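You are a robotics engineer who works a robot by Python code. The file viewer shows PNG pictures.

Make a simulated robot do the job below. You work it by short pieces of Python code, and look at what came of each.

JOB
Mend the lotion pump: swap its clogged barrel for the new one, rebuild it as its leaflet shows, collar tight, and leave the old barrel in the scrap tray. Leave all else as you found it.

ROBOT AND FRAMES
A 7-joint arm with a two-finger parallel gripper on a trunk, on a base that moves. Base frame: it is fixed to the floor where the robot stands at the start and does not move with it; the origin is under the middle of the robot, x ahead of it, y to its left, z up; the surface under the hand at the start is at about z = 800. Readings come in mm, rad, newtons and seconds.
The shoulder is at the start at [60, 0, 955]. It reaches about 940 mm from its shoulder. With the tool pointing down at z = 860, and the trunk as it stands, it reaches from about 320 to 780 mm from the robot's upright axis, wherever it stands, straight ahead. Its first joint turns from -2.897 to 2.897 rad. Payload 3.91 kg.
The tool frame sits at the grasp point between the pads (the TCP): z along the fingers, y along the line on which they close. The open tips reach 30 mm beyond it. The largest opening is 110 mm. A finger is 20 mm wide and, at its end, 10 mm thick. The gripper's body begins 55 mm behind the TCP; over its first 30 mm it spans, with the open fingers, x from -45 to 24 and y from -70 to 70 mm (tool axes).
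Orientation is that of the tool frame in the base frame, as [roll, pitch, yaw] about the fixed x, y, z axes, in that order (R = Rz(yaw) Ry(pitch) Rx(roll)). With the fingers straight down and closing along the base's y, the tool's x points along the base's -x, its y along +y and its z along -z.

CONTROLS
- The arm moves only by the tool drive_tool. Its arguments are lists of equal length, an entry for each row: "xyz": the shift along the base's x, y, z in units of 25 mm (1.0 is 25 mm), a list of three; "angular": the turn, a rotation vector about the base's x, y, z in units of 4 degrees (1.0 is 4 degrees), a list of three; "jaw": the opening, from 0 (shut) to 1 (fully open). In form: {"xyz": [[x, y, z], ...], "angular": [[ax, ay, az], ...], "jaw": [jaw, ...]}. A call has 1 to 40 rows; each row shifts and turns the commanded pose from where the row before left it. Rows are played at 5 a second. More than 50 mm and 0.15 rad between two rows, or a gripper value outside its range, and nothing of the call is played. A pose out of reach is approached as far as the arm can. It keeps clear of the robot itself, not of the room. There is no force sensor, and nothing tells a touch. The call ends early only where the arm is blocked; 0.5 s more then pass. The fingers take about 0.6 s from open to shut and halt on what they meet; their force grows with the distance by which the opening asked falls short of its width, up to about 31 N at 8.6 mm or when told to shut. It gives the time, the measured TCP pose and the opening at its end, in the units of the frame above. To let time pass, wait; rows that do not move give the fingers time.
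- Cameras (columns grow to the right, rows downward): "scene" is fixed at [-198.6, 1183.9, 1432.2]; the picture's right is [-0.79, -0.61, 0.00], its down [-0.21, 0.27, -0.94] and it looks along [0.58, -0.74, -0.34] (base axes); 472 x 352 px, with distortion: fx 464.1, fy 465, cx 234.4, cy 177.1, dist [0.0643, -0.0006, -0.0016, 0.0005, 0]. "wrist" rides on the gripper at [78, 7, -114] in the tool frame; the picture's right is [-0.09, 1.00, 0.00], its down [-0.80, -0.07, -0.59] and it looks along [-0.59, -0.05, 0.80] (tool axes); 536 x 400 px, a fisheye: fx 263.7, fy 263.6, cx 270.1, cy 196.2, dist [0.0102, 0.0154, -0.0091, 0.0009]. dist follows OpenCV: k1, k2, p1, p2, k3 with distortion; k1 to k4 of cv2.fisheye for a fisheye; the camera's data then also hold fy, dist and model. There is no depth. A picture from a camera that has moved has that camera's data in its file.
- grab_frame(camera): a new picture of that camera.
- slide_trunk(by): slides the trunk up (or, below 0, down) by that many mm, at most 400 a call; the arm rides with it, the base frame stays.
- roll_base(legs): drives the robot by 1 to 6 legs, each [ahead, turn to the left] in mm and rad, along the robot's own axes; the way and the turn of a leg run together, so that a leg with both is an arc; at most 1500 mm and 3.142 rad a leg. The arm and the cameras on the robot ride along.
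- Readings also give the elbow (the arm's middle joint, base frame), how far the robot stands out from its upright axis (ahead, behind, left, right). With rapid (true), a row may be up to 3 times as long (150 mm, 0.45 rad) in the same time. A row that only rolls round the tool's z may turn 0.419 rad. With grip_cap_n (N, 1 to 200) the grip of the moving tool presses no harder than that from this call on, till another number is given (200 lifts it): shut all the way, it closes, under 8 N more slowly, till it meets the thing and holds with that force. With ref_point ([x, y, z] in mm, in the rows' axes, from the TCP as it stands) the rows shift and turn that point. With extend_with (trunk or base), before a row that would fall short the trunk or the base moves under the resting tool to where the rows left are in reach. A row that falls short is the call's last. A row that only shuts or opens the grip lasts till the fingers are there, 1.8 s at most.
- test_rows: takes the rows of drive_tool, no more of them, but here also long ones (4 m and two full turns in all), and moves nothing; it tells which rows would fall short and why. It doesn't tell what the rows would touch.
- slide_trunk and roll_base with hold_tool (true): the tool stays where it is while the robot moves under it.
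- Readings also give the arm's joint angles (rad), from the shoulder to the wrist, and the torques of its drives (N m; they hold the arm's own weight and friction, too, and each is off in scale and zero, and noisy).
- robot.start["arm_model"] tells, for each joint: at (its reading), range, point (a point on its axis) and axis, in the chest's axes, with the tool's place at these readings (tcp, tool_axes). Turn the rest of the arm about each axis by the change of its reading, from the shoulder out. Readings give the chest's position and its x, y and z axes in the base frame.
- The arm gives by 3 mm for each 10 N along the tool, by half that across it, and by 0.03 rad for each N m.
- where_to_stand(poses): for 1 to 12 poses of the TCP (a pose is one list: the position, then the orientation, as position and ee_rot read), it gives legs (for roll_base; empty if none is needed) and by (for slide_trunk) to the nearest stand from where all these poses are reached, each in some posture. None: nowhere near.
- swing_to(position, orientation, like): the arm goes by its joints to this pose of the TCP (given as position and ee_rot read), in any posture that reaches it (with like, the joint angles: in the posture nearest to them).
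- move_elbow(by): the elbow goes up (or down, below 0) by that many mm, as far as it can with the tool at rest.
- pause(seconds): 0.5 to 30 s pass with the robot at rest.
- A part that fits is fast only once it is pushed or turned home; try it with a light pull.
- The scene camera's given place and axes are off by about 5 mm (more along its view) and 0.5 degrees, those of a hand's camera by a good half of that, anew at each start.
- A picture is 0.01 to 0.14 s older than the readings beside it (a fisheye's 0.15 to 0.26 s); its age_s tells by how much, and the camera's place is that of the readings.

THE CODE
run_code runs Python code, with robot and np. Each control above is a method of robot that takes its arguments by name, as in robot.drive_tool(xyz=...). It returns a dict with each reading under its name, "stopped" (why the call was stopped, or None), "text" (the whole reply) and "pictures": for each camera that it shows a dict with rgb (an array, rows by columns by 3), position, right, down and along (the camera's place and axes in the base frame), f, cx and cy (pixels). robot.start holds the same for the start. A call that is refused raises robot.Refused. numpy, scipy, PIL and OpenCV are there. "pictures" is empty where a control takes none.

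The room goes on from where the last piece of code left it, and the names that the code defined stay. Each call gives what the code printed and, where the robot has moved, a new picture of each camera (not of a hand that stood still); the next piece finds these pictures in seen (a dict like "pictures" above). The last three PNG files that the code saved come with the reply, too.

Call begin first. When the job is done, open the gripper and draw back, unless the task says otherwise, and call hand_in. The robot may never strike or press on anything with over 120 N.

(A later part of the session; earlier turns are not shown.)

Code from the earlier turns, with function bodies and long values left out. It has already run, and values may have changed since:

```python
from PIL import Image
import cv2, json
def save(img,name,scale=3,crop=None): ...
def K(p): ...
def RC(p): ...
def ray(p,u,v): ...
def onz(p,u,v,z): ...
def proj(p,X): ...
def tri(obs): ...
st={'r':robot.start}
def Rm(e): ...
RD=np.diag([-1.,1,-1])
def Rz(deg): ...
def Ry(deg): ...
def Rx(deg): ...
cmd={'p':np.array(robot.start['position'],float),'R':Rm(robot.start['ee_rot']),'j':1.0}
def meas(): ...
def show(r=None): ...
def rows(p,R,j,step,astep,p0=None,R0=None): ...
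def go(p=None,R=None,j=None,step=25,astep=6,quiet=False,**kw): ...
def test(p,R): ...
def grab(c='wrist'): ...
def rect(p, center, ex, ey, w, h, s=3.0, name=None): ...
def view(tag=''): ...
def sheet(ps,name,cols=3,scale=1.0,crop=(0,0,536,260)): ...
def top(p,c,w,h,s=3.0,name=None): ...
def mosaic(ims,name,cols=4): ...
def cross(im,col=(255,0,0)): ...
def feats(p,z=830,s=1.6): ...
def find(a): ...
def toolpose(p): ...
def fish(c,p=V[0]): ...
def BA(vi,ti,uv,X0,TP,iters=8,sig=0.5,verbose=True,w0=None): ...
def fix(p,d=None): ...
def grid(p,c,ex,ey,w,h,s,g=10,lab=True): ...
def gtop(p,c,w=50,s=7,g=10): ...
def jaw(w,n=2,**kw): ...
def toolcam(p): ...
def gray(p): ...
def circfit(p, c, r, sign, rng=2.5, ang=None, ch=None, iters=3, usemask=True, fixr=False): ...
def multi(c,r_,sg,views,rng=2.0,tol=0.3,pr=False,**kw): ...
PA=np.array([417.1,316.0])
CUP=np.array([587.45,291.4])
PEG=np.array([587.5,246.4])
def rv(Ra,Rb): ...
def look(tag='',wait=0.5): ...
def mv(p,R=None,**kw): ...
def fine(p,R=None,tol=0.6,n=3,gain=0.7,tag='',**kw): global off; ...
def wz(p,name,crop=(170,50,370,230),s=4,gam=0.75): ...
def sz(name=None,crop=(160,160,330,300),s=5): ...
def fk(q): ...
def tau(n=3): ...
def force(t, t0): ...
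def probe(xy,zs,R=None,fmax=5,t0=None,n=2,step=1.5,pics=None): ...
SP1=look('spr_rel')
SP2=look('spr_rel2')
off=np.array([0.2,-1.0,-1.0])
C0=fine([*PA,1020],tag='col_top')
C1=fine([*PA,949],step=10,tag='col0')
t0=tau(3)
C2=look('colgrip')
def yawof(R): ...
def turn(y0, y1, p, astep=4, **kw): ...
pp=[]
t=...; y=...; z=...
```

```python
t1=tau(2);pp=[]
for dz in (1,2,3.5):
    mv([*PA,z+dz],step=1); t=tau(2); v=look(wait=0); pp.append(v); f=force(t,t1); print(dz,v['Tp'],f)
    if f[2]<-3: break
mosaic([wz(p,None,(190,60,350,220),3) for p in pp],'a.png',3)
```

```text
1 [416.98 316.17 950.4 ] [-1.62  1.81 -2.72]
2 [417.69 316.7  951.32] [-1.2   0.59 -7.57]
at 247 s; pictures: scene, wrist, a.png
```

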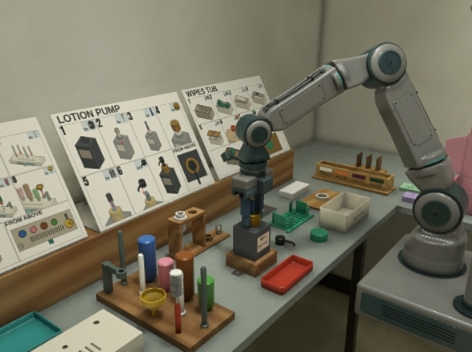

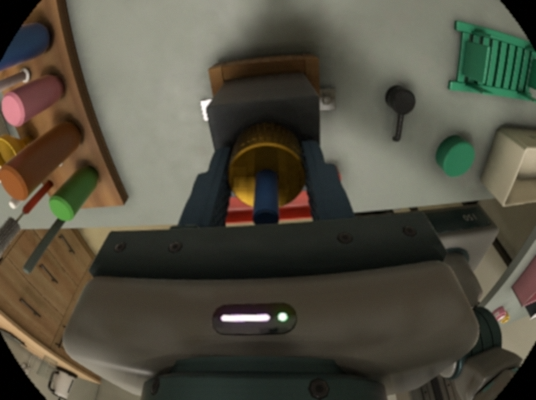

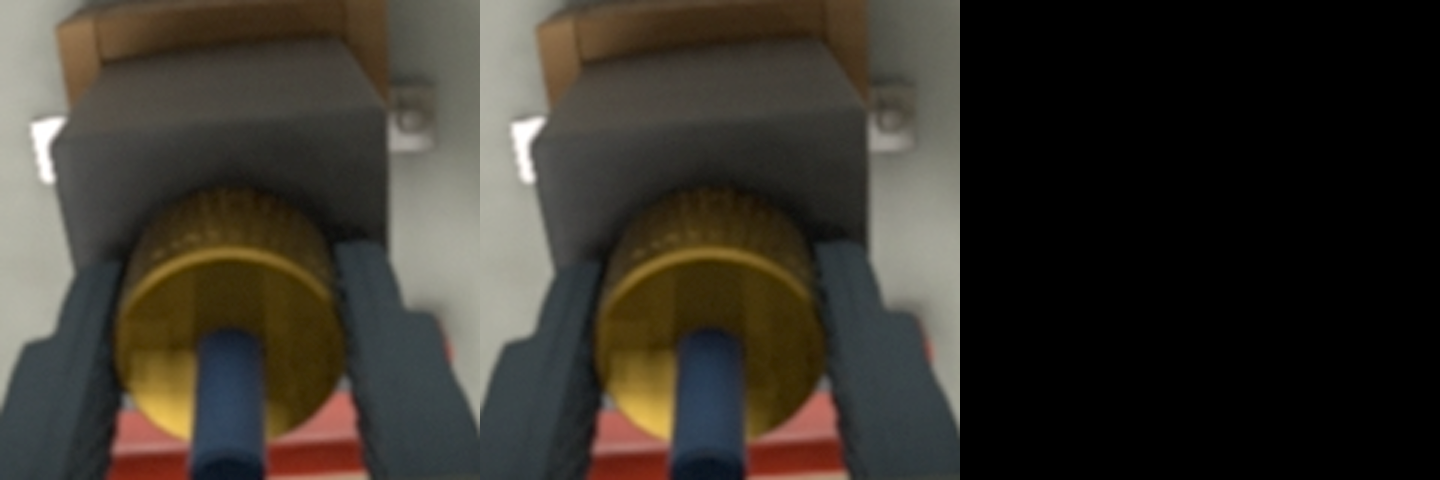

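```python
mv([*PA,z],step=1); jaw(58,4)
turn(180,-90,[*PA,951],astep=12); y=-90
v=fine([*PA,951],tag='col1'); t0=tau(3)
jaw(46,3); jaw(0,5); t=tau(2); print(force(t,t0))
z=951.8;pp=[];tot=270
for y1 in range(-60,181,30):
    z+=0.3
    turn(y,y1,[*PA,z],astep=5); y=y1; tot+=30; t=tau(2); v=look('unscrew',wait=0); pp.append(v); f=force(t,t0)
    print(tot,y,round(z,1),v['Tp'],'F',f.round(1),'t7',round(t[6],2),v['w'])
    if f[2]>-1.0: z+=0.7
    if f[2]<-4: z-=0.5
    if abs(f).max()>10 or z>959: break
mosaic([wz(p,None,(190,60,350,220),2.5) for p in pp],'a.png',4)
```

```text
jaw 58 -> 58.1 None
  fine err [ 0.06 -0.73 -0.03] rot [ 0.18 -0.11 -0.18]
  fine err [ 0.07 -0.73 -0.03] rot [ 0.18 -0.11 -0.17]
  fine err [-0.41  0.19  0.4 ] rot [ 0.19 -0.08 -0.13]
jaw 46 -> 46.0 None
jaw 0 -> 41.9 None
[ 0.2  -0.45  0.81]
300 -60 952.1 [417.06 317.04 951.73] F [-0.7 -0.9 -4.4] t7 -0.01 41.9
330 -30 951.9 [417.68 315.38 951.33] F [-0.2 -1.1 -2.2] t7 0.01 41.9
360 0 952.2 [416.53 315.59 952.26] F [ 0.1 -1.5 -2.3] t7 -0.02 41.9
390 30 952.5 [416.37 316.46 952.96] F [-1.  -2.2 -1.9] t7 -0.03 41.9
420 60 952.8 [416.42 315.83 952.37] F [ 0.4 -1.4 -2. ] t7 0.01 41.9
450 90 953.1 [416.88 316.22 952.79] F [ 1.4 -2.4  0.7] t7 -0.02 41.9
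480 120 954.1 [417.57 316.47 953.3 ] F [ 1.  -2.  -1.8] t7 -0.03 41.9
510 150 954.4 [417.66 316.26 953.57] F [ 0.5 -1.6 -1.7] t7 0.02 41.9
540 180 954.7 [417.93 316.12 953.41] F [ 0.6 -1.6 -1.9] t7 -0.01 41.9
at 285 s; pictures: scene, wrist, a.png
```

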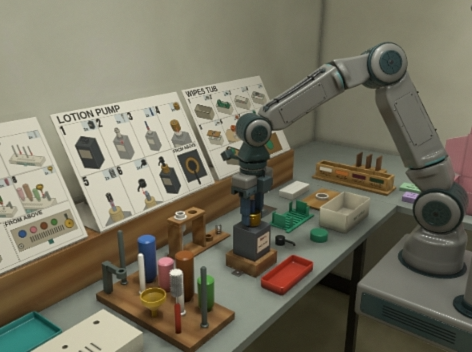

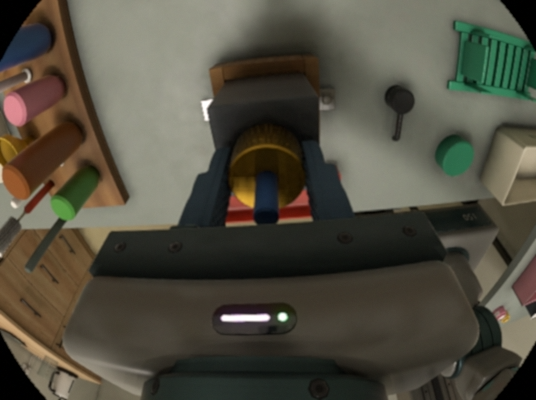

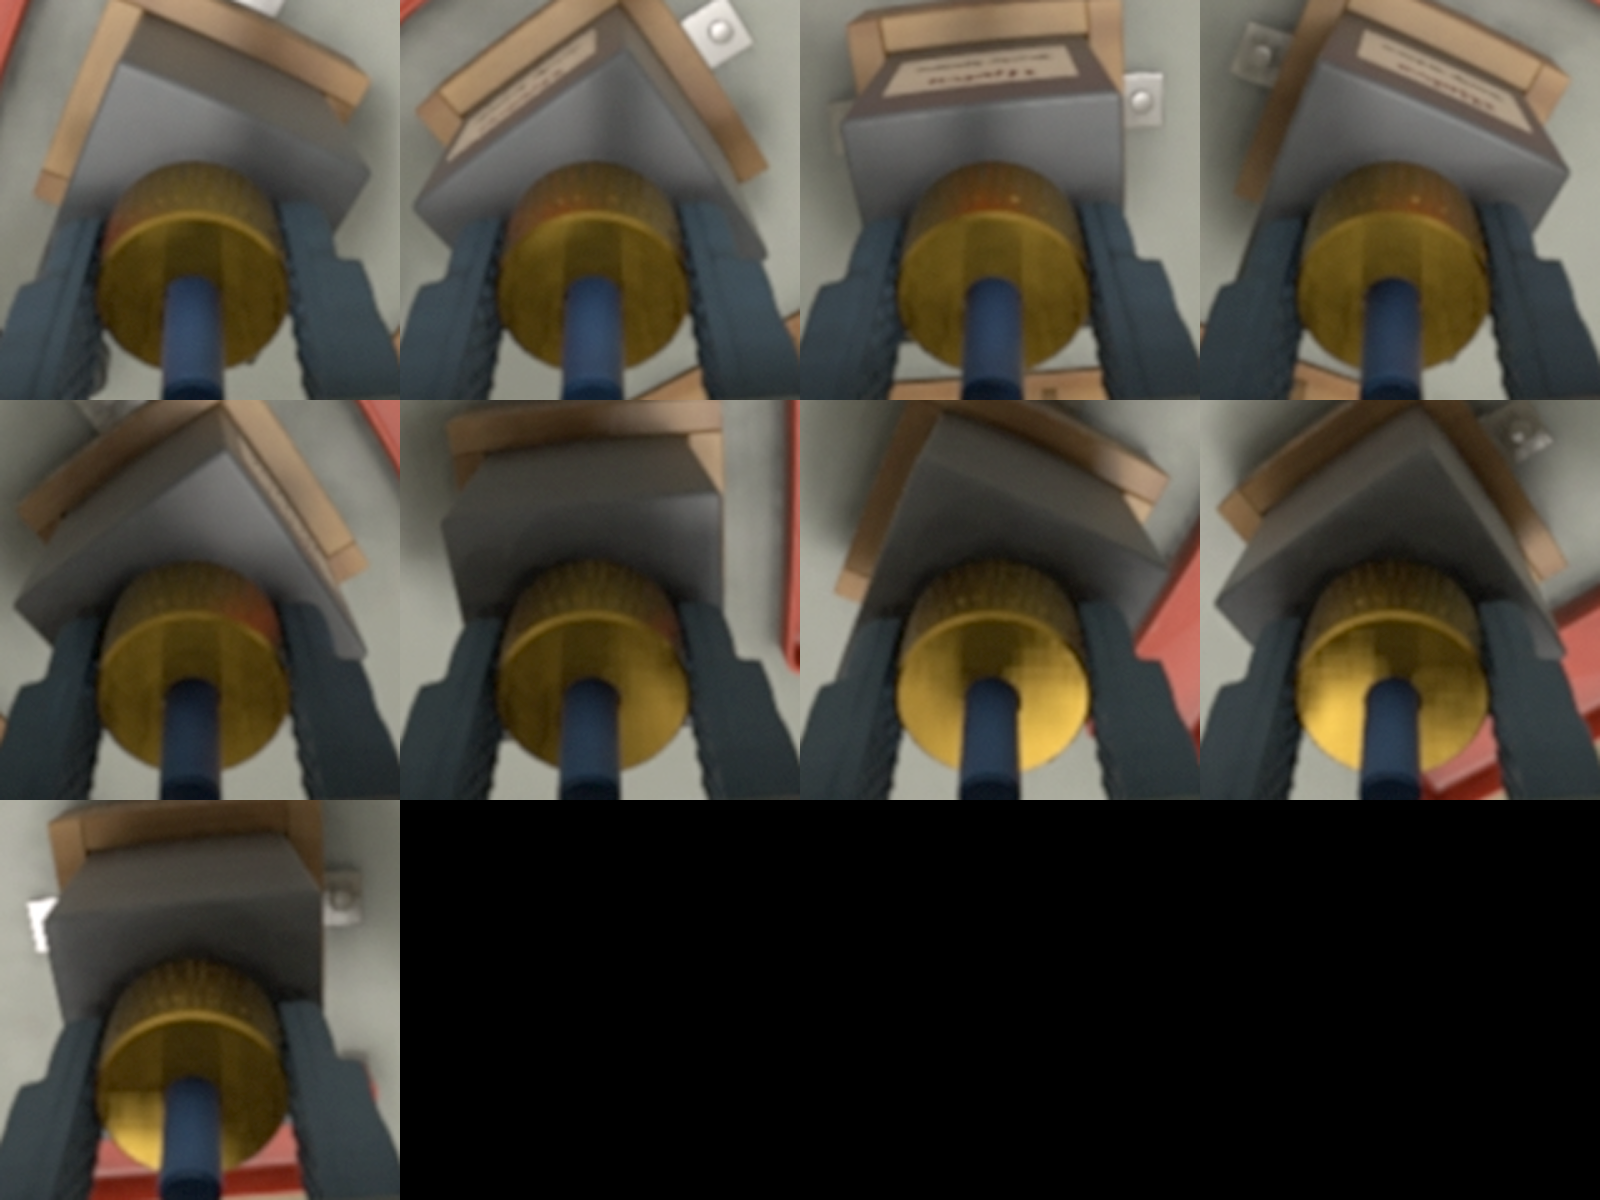

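```python
t1=tau(2);pp=[]
for dz in (1,2,3.5,5):
    mv([*PA,z+dz],step=1); t=tau(2); v=look(wait=0); pp.append(v); f=force(t,t1); print(dz,v['Tp'],f)
    if f[2]<-2.5: break
mosaic([wz(p,None,(190,60,350,220),3) for p in pp],'a.png',4)
```

```text
1 [417.91 316.52 953.15] [ 0.33 -0.76 -2.05]
2 [418.14 316.57 953.25] [-0.21 -0.45 -4.74]
at 289 s; pictures: scene, wrist, a.png
```

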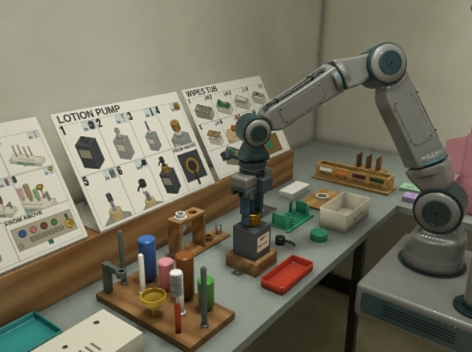

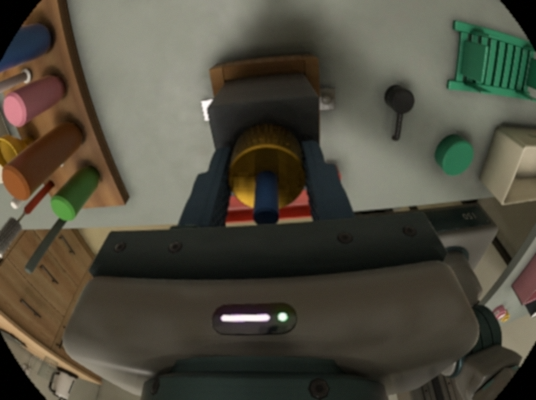

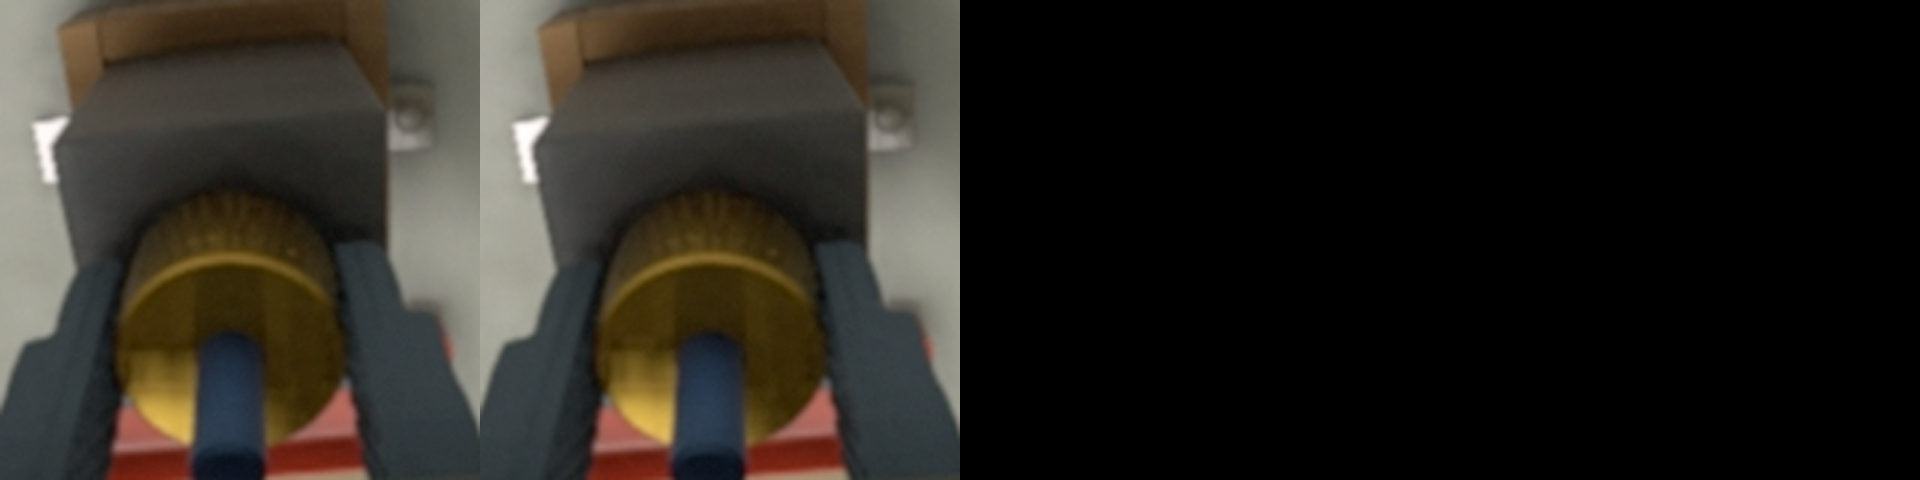

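```python
mv([*PA,z-1],step=1); jaw(58,4)
turn(180,-90,[*PA,953.5],astep=12); y=-90
v=fine([*PA,953.5],tag='col2'); t0=tau(3)
jaw(46,3); jaw(0,5); t=tau(2); print(force(t,t0))
z=953.8;pp=[]
for y1 in range(-45,181,45):
    z+=0.37
    turn(y,y1,[*PA,z],astep=5); y=y1; tot+=45; t1=tau(2); v=look('unscrew',wait=0); pp.append(v); f=force(t1,t0)
    print(tot,y,round(z,1),v['Tp'],'F',f.round(1),'t7',round(t1[6],2),v['w'])
    mv([*PA,z+1.7],step=1); f2=force(tau(2),t1); print('   pull',f2,look(wait=0)['Tp'])
    if f2[2]>-1.5: print('free?'); break
    mv([*PA,z],step=1)
mosaic([wz(p,None,(190,60,350,220),2.5) for p in pp],'a.png',4)
```

```text
jaw 58 -> 58.0 None
  fine err [ 0.03  0.76 -0.57] rot [-0.05  0.01  0.05]
  fine err [ 1.32 -0.34  0.16] rot [-0.   -0.04  0.05]
  fine err [-1.14  0.52 -0.14] rot [-0.    0.01  0.  ]
  last err [ 0.77 -0.73 -0.89]
jaw 46 -> 46.4 None
jaw 0 -> 42.3 None
[ 0.06 -0.48  0.25]
585 -45 954.2 [417.68 316.02 953.93] F [ 1.9  0.5 -1.2] t7 0.02 42.3
   pull [-1.86 -1.14 -5.62] [417.45 316.27 953.04]
630 0 954.5 [417.06 316.2  953.6 ] F [ 1.9  0.8 -1.7] t7 0.02 42.3
   pull [-0.31 -0.29 -1.96] [416.84 316.15 953.63]
675 45 954.9 [417.97 316.87 953.73] F [ 0.9  1.6 -1. ] t7 -0.02 42.3
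   pull [-0.97 -1.27 -3.39] [417.65 316.72 953.39]
720 90 955.3 [417.01 315.94 954.15] F [-0.7  0.8  0.8] t7 -0.03 42.3
   pull [ 0.08 -0.28 -4.63] [416.46 315.62 954.55]
765 135 955.6 [416.87 316.11 954.84] F [-0.8  0.6  0.8] t7 -0.02 42.3
   pull [ 1.19 -1.17 -0.72] [417.39 316.16 956.57]
free?
at 330 s; pictures: scene, wrist, a.png
```

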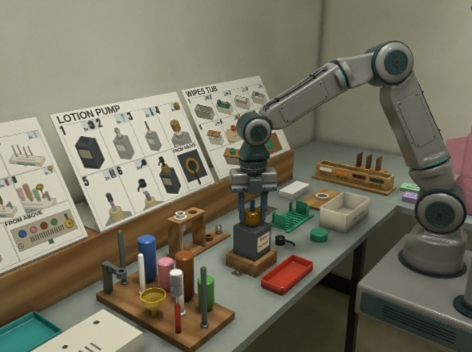

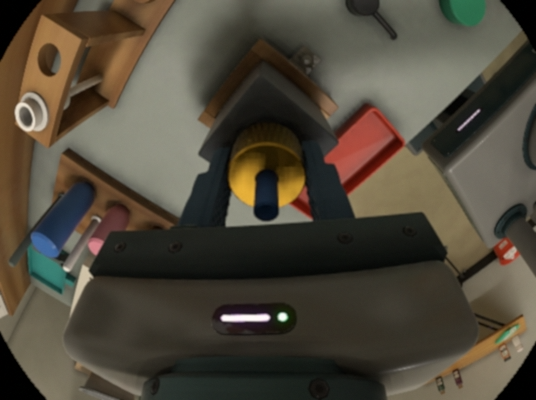

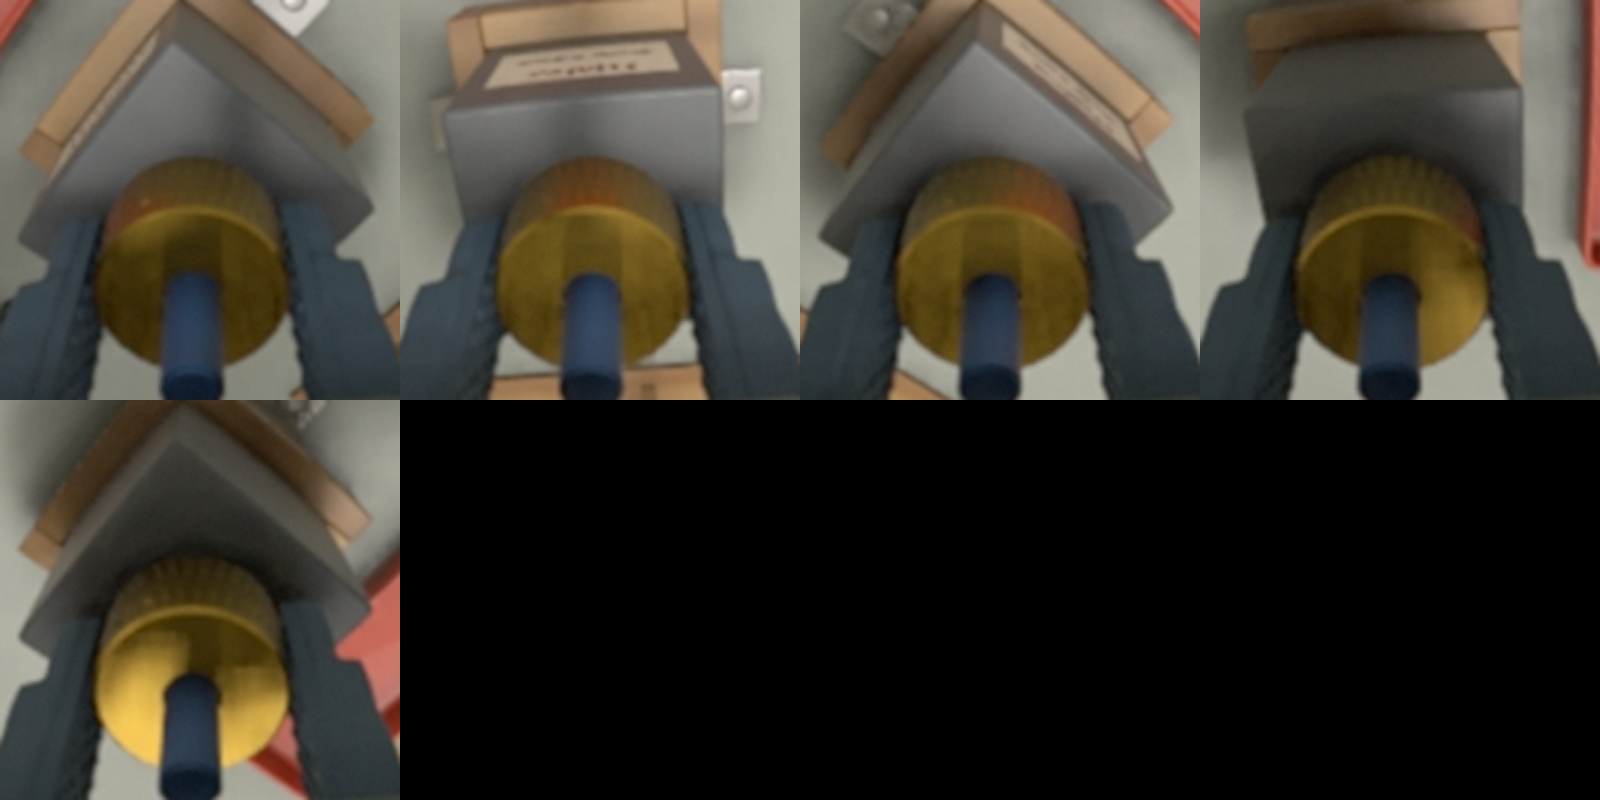

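```python
CU=[];ss=[]
for zz in (960,966,975,986,995,1005,1020,1035):
    mv([*PA,zz],step=2.5); t=tau(1); v=look('colup',wait=0); CU.append(v); f=force(t,t1); print(zz,v['Tp'],f)
    ss.append(sz(None,(225,180,285,260),4))
    if f[2]<-3: break
mosaic([wz(p,None,(190,60,350,220),2.5) for p in CU],'a.png',4); mosaic(ss,'b.png',4)
```

```text
960 [417.39 316.47 957.66] [ 0.49 -0.58 -0.67]
966 [416.89 316.59 964.84] [ 1.6  -1.27 -0.11]
975 [419.47 315.32 972.6 ] [ 1.48 -1.47 -0.33]
986 [417.74 315.43 984.45] [ 1.41 -1.45 -0.51]
995 [417.71 315.84 992.82] [ 1.34 -1.51 -0.08]
1005 [ 417.26  315.51 1002.58] [ 1.21 -1.55 -0.39]
1020 [ 416.72  316.75 1019.46] [ 1.25 -1.56  0.11]
1035 [ 417.11  316.71 1032.64] [ 1.18 -1.49 -0.21]
at 344 s; pictures: scene, wrist, a.png, b.png
```

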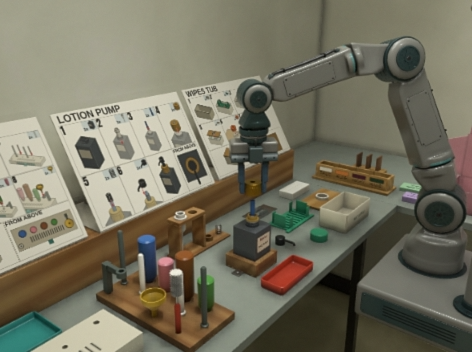

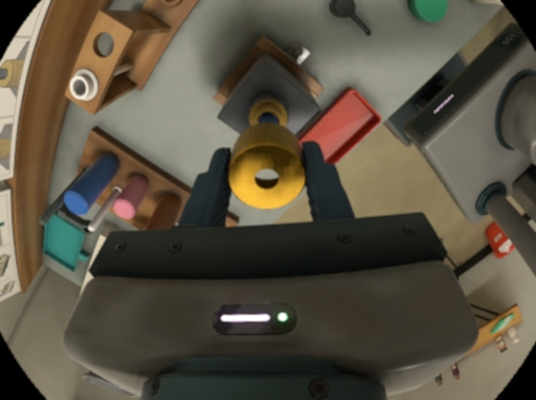

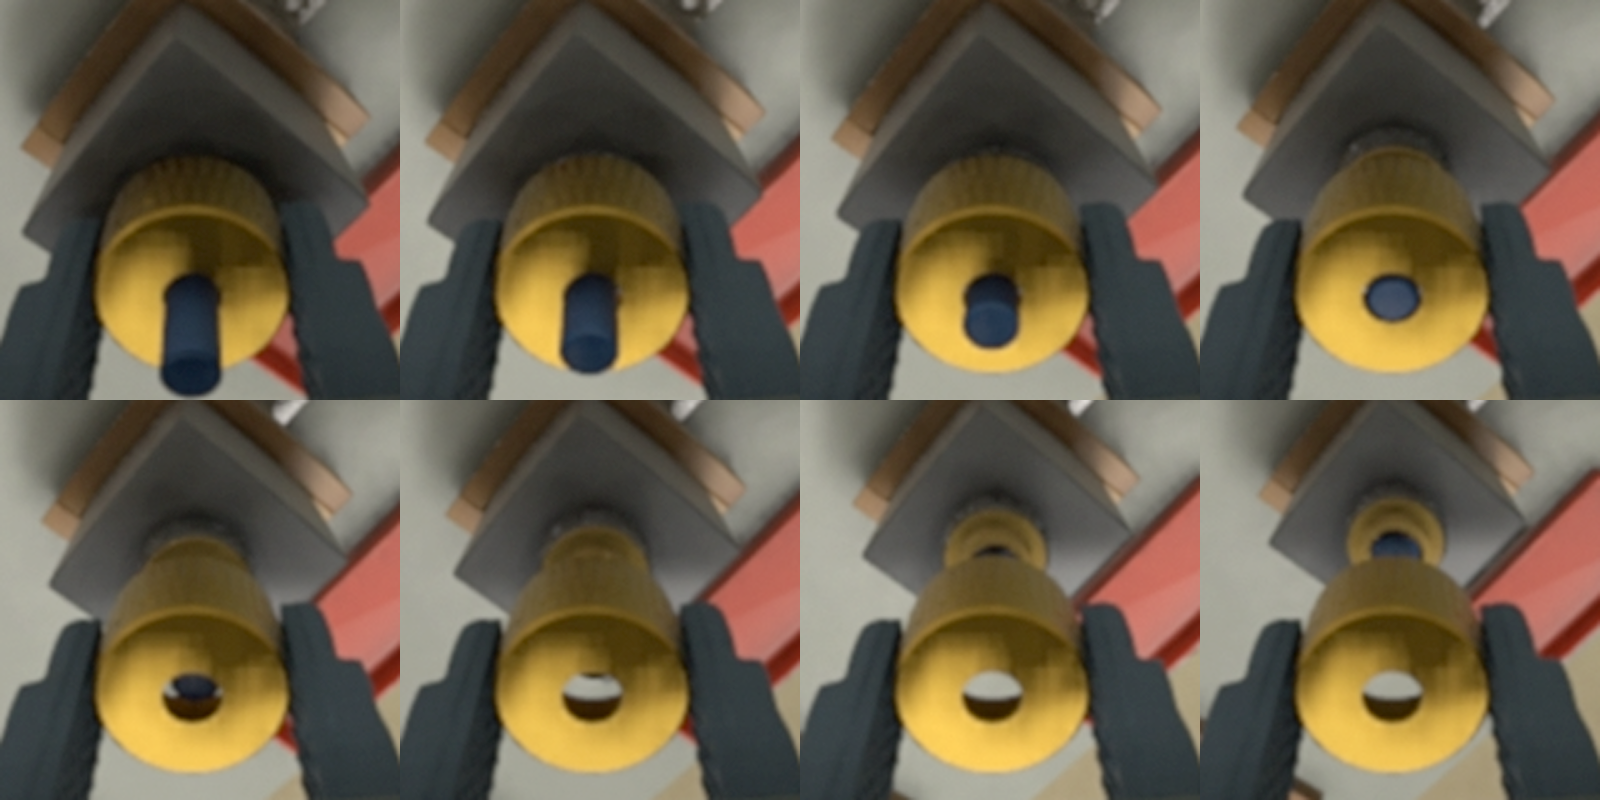

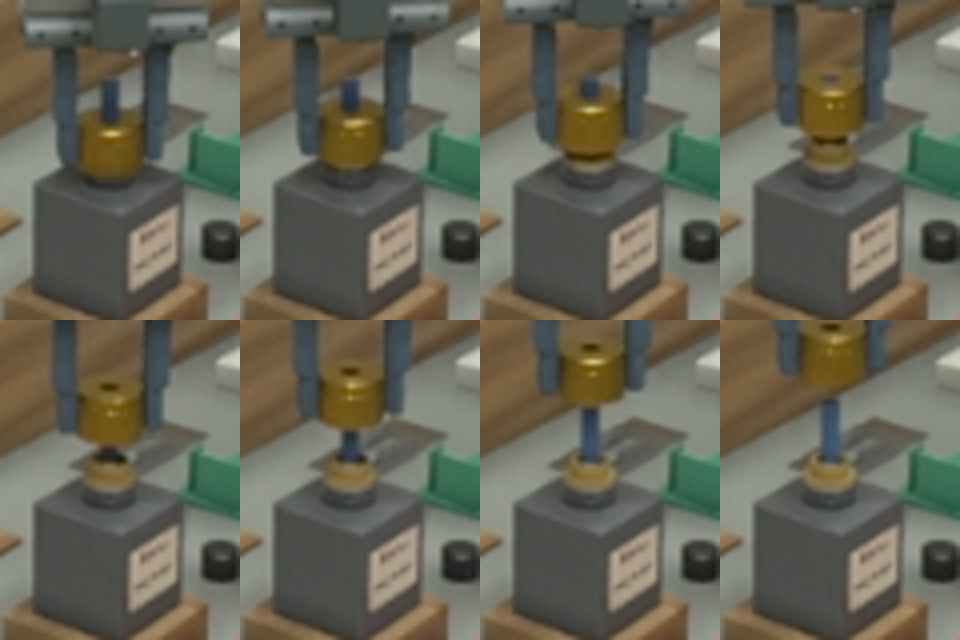

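```python
CP=np.array([498,170.])
mv([*PA,1055],step=10); mv([*CP,1055],step=20); turn(135,0,[*CP,1000],astep=8)
off=np.array([0.2,-1.0,-1.0])
mv([*CP,860],step=20); v=fine([*CP,845])
v=probe(CP,[841,838,836,835,834,833,832],fmax=1.2)
```

```text
fine err [ 2.04 -1.49 -2.51] rot [-0.25  0.05  0.15]
  fine err [-0.16 -0.04 -0.31] rot [-0.18  0.08  0.21]
z 841: at [497.53 171.59 841.65] F [0. 0. 0.] w 42.3
z 838: at [496.48 170.68 838.71] F [-0.1 -0.  -0.2] w 42.3
z 836: at [496.99 170.58 835.92] F [-0.2  0.1  0.1] w 42.3
z 835: at [497.09 170.68 835.72] F [-0.1 -0.1  0.2] w 42.3
z 834: at [498.26 170.96 834.66] F [-0.1  0.1 -0. ] w 42.3
z 833: at [497.82 169.83 834.06] F [ 0.  -0.1 -0.2] w 42.3
z 832: at [497.94 170.03 834.12] F [-0.1 -0.2  2.3] w 42.3
at 366 s; pictures: scene, wrist
```

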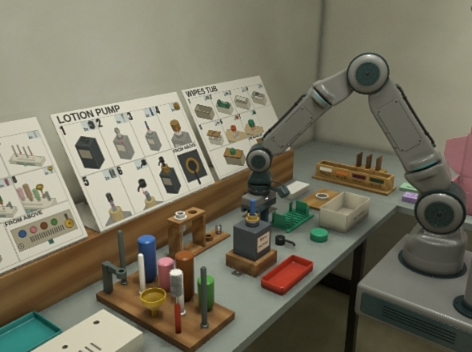

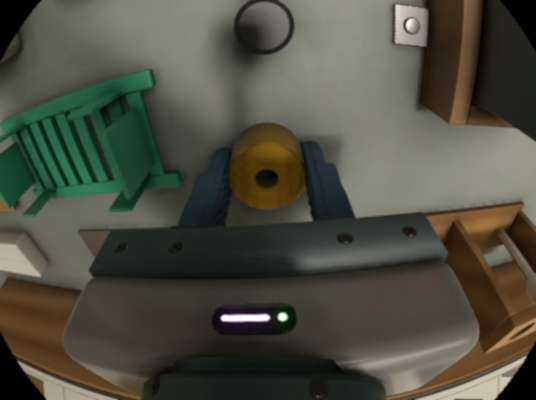

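```python
mv([*CP,832.8],step=1); CPcmd=cmd['p'].copy(); CB0=look('col_bench')
jaw(45,3); jaw(56,3); CB1=look('col_rel')
mv([*CP,890],step=8); CB2=look('col_rel2')
off=np.array([0.2,-1.0,-1.0])
mv([450,190,1080],step=25); go(None,Rz(90)@Ry(-20)@RD,j=1.0,quiet=True)
mv([418,235,1020],Rz(90)@Ry(-40)@RD); mv([418,235,985],Rz(90)@Ry(-60)@RD)
S2=look('side_piston')
Image.fromarray(grid(S2,[417,316,945],[1,0,0],[0,0,-1],70,100,10,5)).save('a.png')
mv([418,235,1020],Rz(90)@Ry(-40)@RD); mv([418,240,1080],Rz(90)@Ry(-10)@RD)
mv([417,380,1030],Rz(90)@RD,j=40/110); P90=look('p90')
mv([480,316,1030],RD); P0=look('p0')
mosaic([gtop(p,[417,316,zz],50,9,5) for zz in (980,938) for p in (P90,P0)],'b.png',2)
```

```text
jaw 45 -> 45.1 None
jaw 56 -> 56.2 None
at 389 s; pictures: scene, wrist, a.png, b.png
```

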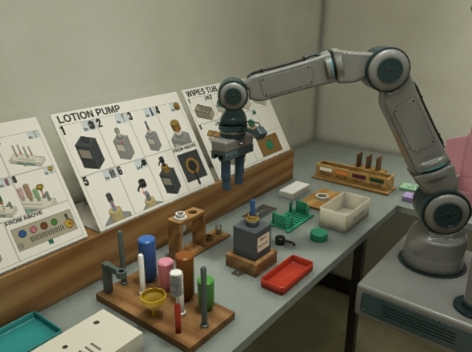

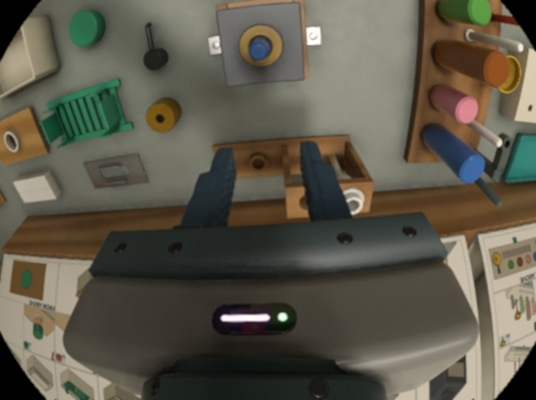

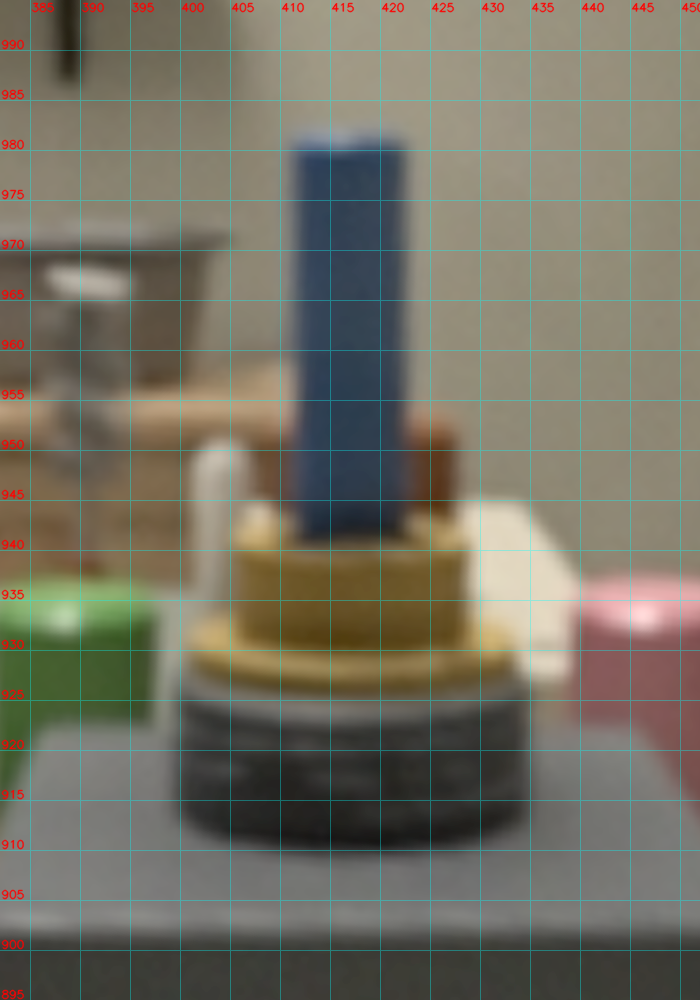

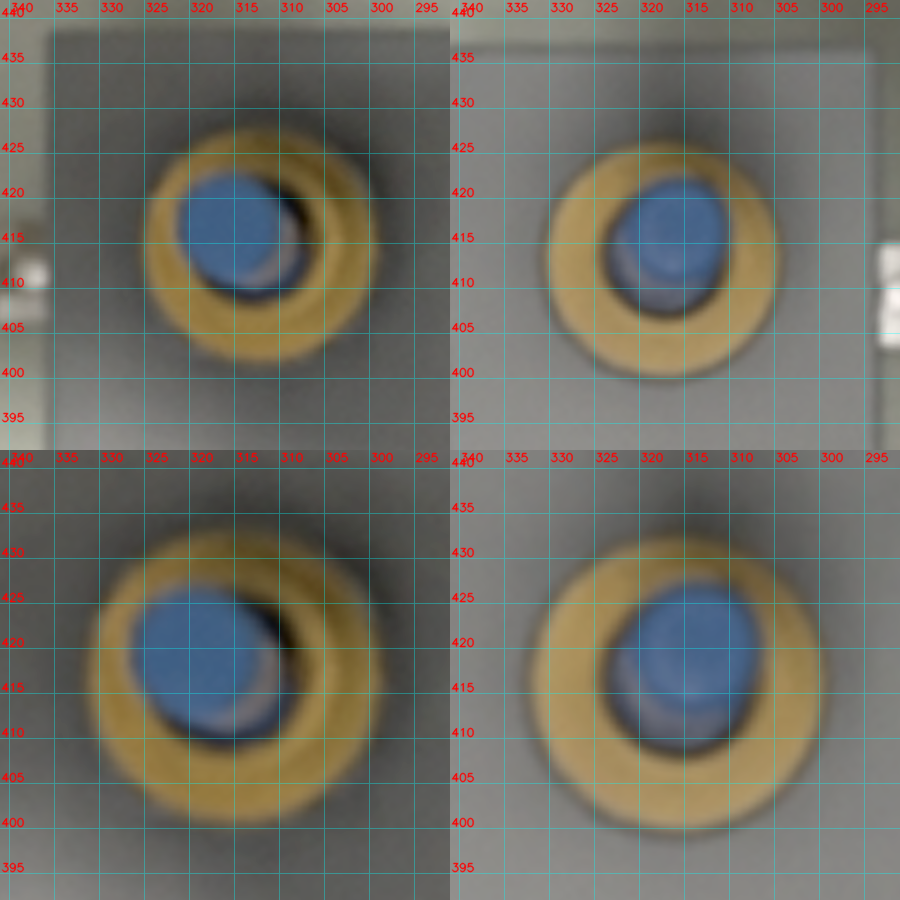

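```python
mv([*PA,1030],RD,j=30/110)
Q0=fine([*PA,988],step=8,tag='pis0'); t0=tau(3)
jaw(16,3); jaw(0,7,grip_cap_n=20); Q1=look('pisgrip'); print(Q1['Tp'],force(tau(2),t0))
QU=[];ss=[]
for zz in (993,1000,1007,1014,1021,1028,1040):
    mv([*PA,zz],step=2.5); t=tau(1); v=look('pisup',wait=0); QU.append(v); f=force(t,t0); print(zz,v['Tp'],f)
    ss.append(sz(None,(225,170,285,250),4))
    if f[2]<-4: break
mosaic([wz(p,None,(220,90,320,200),4) for p in [Q1]+QU],'a.png',4); mosaic(ss,'b.png',4)
```

```text
fine err [ 0.39 -2.65 -0.1 ] rot [0.09 0.02 0.  ]
  fine err [-0.02  0.11  0.12] rot [-0.04  0.02 -0.07]
jaw 16 -> 16.1 None
jaw 0 -> 10.9 None
[417.6  316.9  987.72] [-0.01 -0.1   0.19]
993 [417.99 317.03 991.93] [-0.07 -0.03  0.3 ]
1000 [416.07 316.06 998.8 ] [-0.01 -0.19  0.44]
1007 [ 416.71  316.41 1005.33] [-0.14 -0.21  0.18]
1014 [ 416.7   316.12 1013.2 ] [-0.14 -0.03  0.14]
1021 [ 417.33  317.58 1019.71] [-0.33 -0.2   0.25]
1028 [ 417.27  317.44 1026.53] [-0.11 -0.29  0.24]
1040 [ 417.45  317.22 1038.35] [-0.21 -0.31 -0.1 ]
at 409 s; pictures: scene, wrist, a.png, b.png
```

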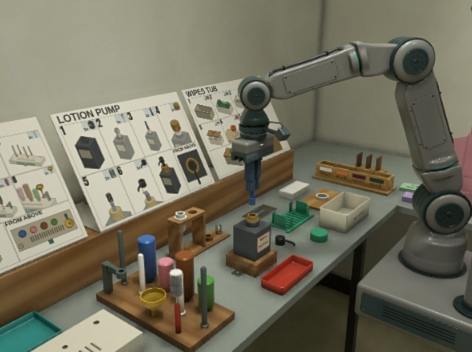

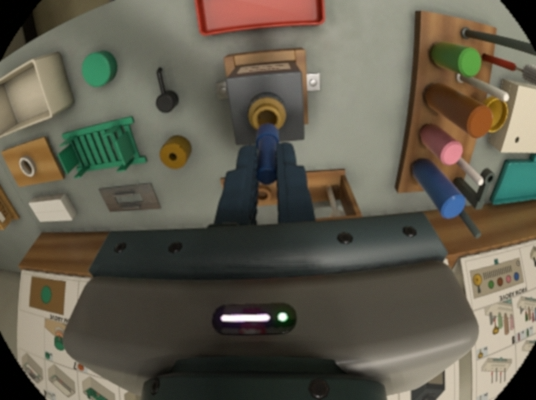

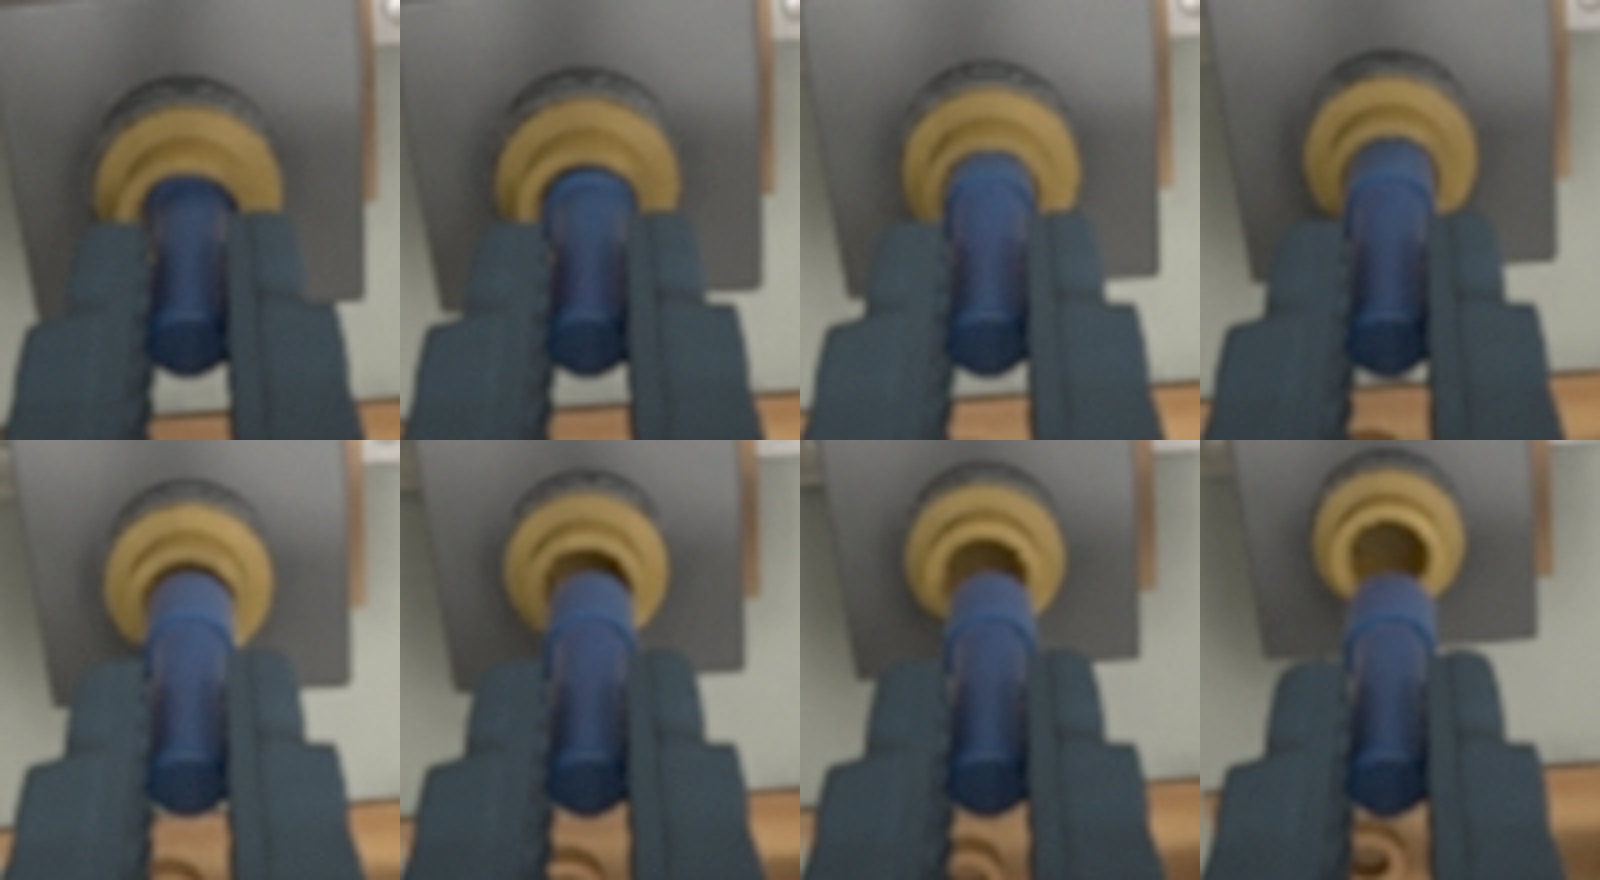

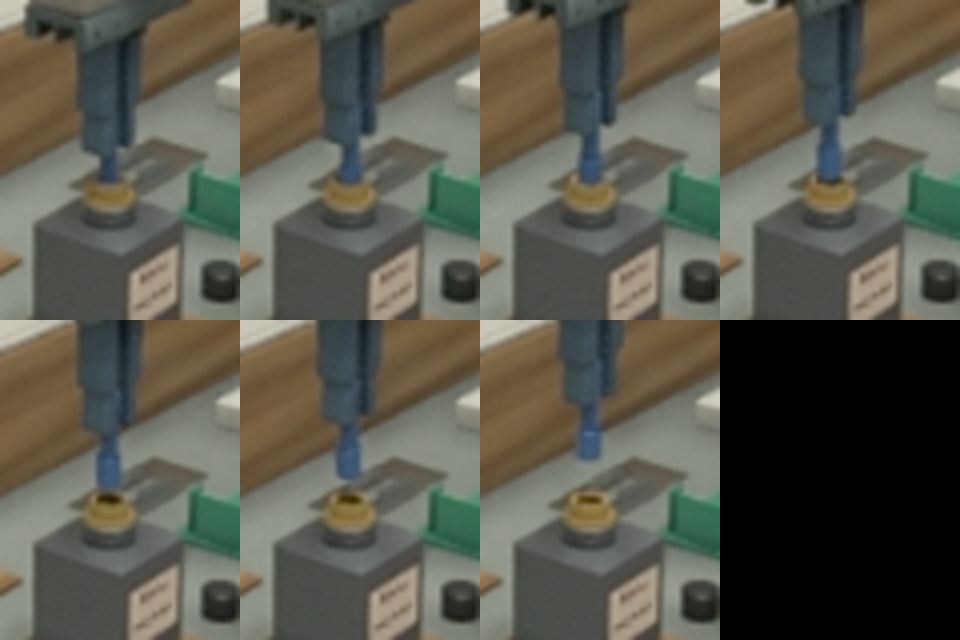

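```python
def overlay(p,circs,crop=(220,90,320,200),s=8,gam=0.7):
    im=wz(p,None,crop,s,gam).copy()
    for cam,c,r_,col in circs:
        a=np.radians(np.arange(0,360,10)); uv=proj(cam,np.array(c)+r_*np.stack([np.cos(a),np.sin(a),0*a],1))
        for u in uv:
            cv2.circle(im,(int(round((u[0]-crop[0]+.5)*s-.5)),int(round((u[1]-crop[1]+.5)*s-.5))),1,col,-1)
    return im
mv([*PA,1060],step=10); mv([520,285,1050],step=20); mv([*CUP,1020],step=20); mv([*CUP,930],step=15)
U0=fine([*CUP,905],step=6,tag='pis_cup')
tc=toolcam(U0)
RED,GRN,YEL=(255,0,0),(0,255,0),(255,255,0)
pc=[(tc,[0,0,6.7],5.5,RED),(tc,[0,0,49],7.5,RED),(tc,[0,0,69],7.5,RED)]
mosaic([overlay(U0,pc+[(U0,[*CUP,817],8.5,GRN),(U0,[*CUP,817],14,GRN)]),overlay(QU[-1],pc+[(QU[-1],[*PA,941.5],8.3,GRN)])],'a.png',2)
```

```text
fine err [ 1.34  0.44 -0.77] rot [-0.05  0.05  0.01]
  fine err [-0.64  0.15 -0.99] rot [ 0.01  0.06 -0.04]
  fine err [ 0.64 -0.36  0.04] rot [-0.09  0.05 -0.05]
  last err [-0.96  0.59  1.15]
at 419 s; pictures: scene, wrist, a.png
```

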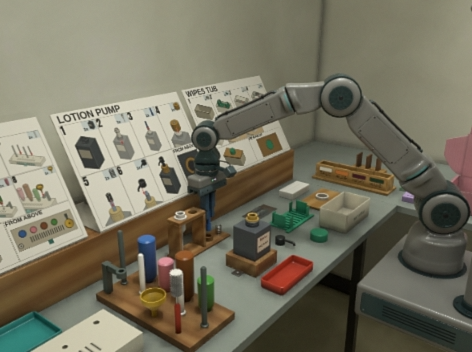

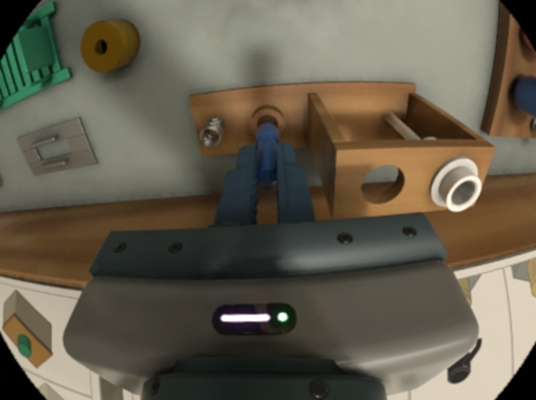

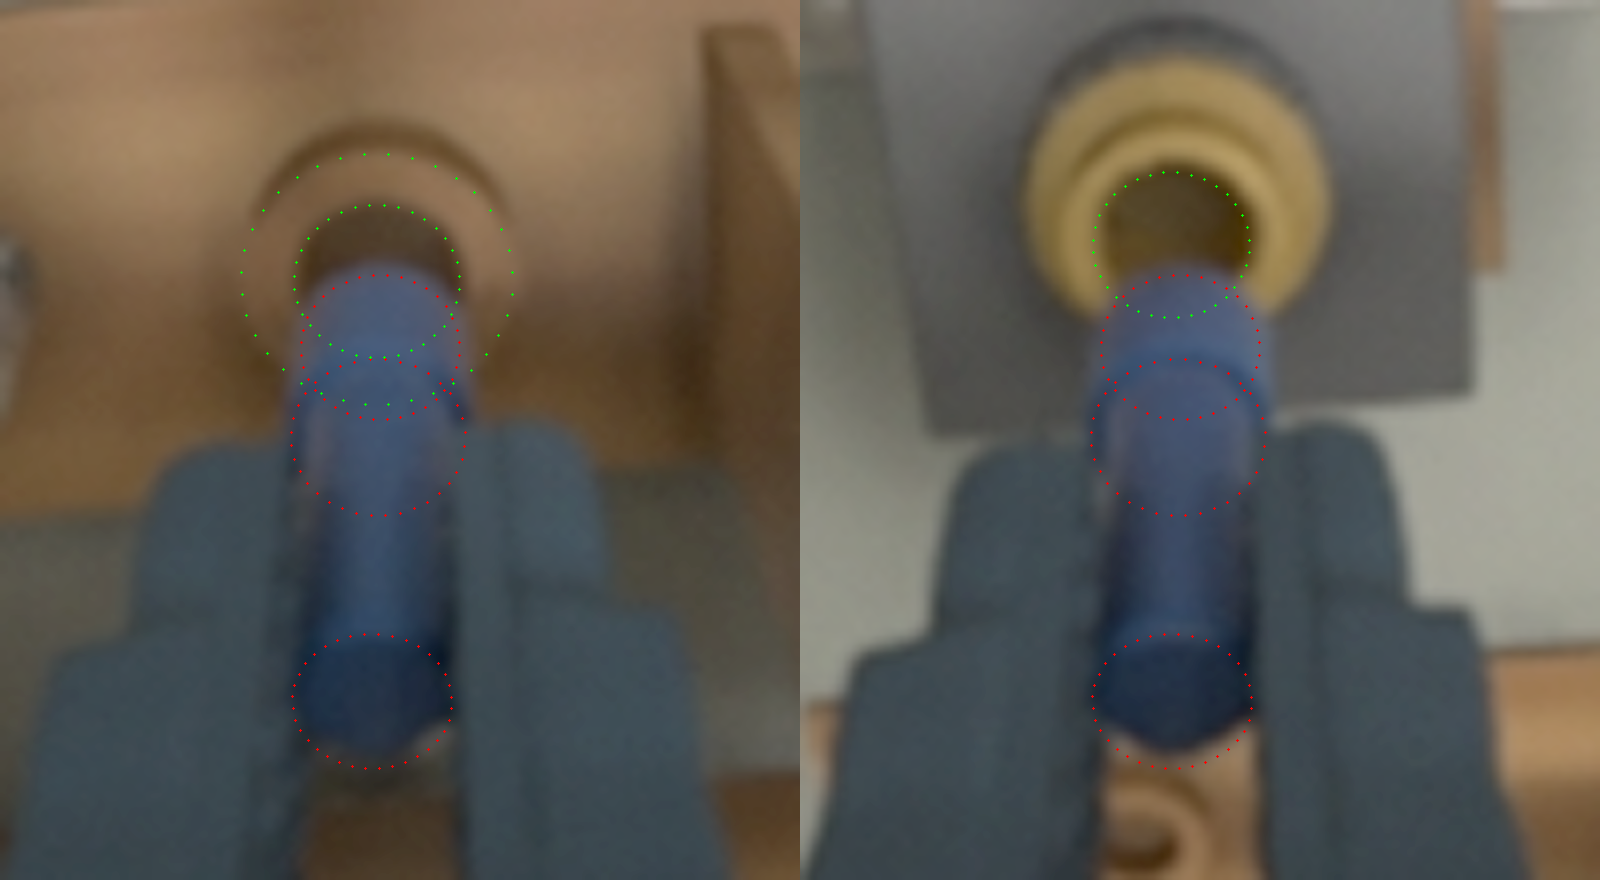

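```python
def blue(p):
    a=p['rgb'].astype(np.float32); return (a[...,2]-a[...,0])/255
ARC=np.r_[-85:86:5]
for p in (U0,QU[-1],QU[-2]):
    tc=toolcam(p)
    print('foot',circfit(tc,[0.5,0,69],8,-1,rng=2,ang=ARC,ch=blue(p),usemask=False), circfit(tc,[0.5,0,69],8,-1,rng=2,ang=ARC,ch=blue(p),usemask=False,fixr=True))
for p in (Q0,):
    tc=toolcam(p); print('top',circfit(tc,[0.5,0,7.1],5.5,1,rng=1.5,ang=np.r_[90:271:5],usemask=False))
def intool(p,c,r_,sg,ang=None,**kw):
    # circle whose world position is about c; gives its centre relative to the TCP in world axes (pose noise in xy drops out)
    f=circfit(p,c,r_,sg,ang=ang,usemask=False,**kw)
    return None if f is None else (f[0]-p['Tp'],round(f[1],2),round(f[2],2))
print('cup',intool(U0,[*CUP,817],8.6,1,np.r_[95:266:5]),U0['Tp'])
for p in QU[-2:]: print('barrel',intool(p,[*PA,941.5],8.4,1,np.r_[100:261:5]),p['Tp'])
for p in [Q1]+QU[:5]: print('flange',intool(p,[*PA,931],16,-1,np.r_[100:261:5],ch=-blue(p)),p['Tp'])
```

```text
foot (array([ 0.62,  0.2 , 69.  ]), np.float64(7.734274472223093), 0.09465835870268291) (array([ 0.3 ,  0.25, 69.  ]), np.float64(8.0), 0.11727594017753694)
foot (array([ 0.65,  0.17, 69.  ]), np.float64(7.6279621487748095), 0.10048195653372981) (array([ 0.2 ,  0.11, 69.  ]), np.float64(8.0), 0.09911134214013015)
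foot (array([ 0.48,  0.25, 69.  ]), np.float64(7.905192207187658), 0.09224596349762063) (array([ 0.36,  0.27, 69.  ]), np.float64(8.0), 0.09661444572215447)
top (array([ 1.3 , -0.35,  7.1 ]), np.float64(5.747870353123421), 0.026173156515599476)
cup (array([  0.71,  -0.24, -89.15]), np.float64(8.72), 0.06) [586.49 291.99 906.15]
barrel (array([ -1.44,  -1.1 , -85.03]), np.float64(8.46), 0.09) [ 417.27  317.44 1026.53]
barrel (array([ -1.55,  -0.51, -96.85]), np.float64(8.48), 0.09) [ 417.45  317.22 1038.35]
flange (array([ -1.57,  -0.13, -56.72]), np.float64(16.37), 0.1) [417.6  316.9  987.72]
flange (array([ -1.69,  -0.33, -60.93]), np.float64(16.31), 0.1) [417.99 317.03 991.93]
flange (array([ -1.1 ,   0.17, -67.8 ]), np.float64(16.32), 0.09) [416.07 316.06 998.8 ]
flange (array([ -1.27,   0.1 , -74.33]), np.float64(16.35), 0.1) [ 416.71  316.41 1005.33]
flange (array([ -1.4 ,  -0.32, -82.2 ]), np.float64(16.45), 0.09) [ 416.7   316.12 1013.2 ]
flange (array([ -1.88,  -0.87, -88.71]), np.float64(16.39), 0.01) [ 417.33  317.58 1019.71]
at 419 s; pictures: none, as the robot has not moved
```

```python
def servo(fn,target,tol=0.3,n=6,gain=0.85,tag=''):
    global off
    for i in range(n):
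        v=look(tag); m=fn(v)
        if m is None: print('no fit'); return v
        e=m[0][:2]-np.array(target); print('  servo',m,'e',e,'Tp',v['Tp'])
        if np.all(abs(e)<tol): break
        if i<n-1: go(cmd['p']+np.r_[np.clip(gain*e,-3,3),0],quiet=True)
    return v
def down(dzs,fmax=1.5,t0=None,n=2,pics=None,step=1.5,fn=None):
    if t0 is None: t0=tau(3)
    for dz in dzs:
        go(cmd['p']+[0,0,-dz],step=step,quiet=True); t=tau(n); f=force(t,t0); v=look(wait=0)
        if pics is not None: pics.append(v)
        print('  at',v['Tp'],'F',f.round(1),'w',v['w'],fn(v) if fn else '')
        if f[2]>fmax: break
    return v
go(cmd['p']+[1.6,-0.3,-10],step=3,quiet=True)
fc=lambda v:intool(v,[*CUP,817],8.7,1,np.r_[115:246:5],rng=1.6,fixr=True)
U1=servo(fc,[-1.0,0.1])
Image.fromarray(overlay(U1,[(U1,[*(U1['Tp'][:2]+fc(U1)[0][:2]),817],8.7,GRN)])).save('a.png')
```

```text
servo (array([ -1.28,   0.44, -78.89]), np.float64(8.7), 0.09) e [-0.28  0.34] Tp [589.58 290.7  895.89]
  servo (array([ -1.28,   0.37, -78.95]), np.float64(8.7), 0.09) e [-0.28  0.27] Tp [589.54 290.71 895.95]
at 422 s; pictures: scene, wrist, a.png
```

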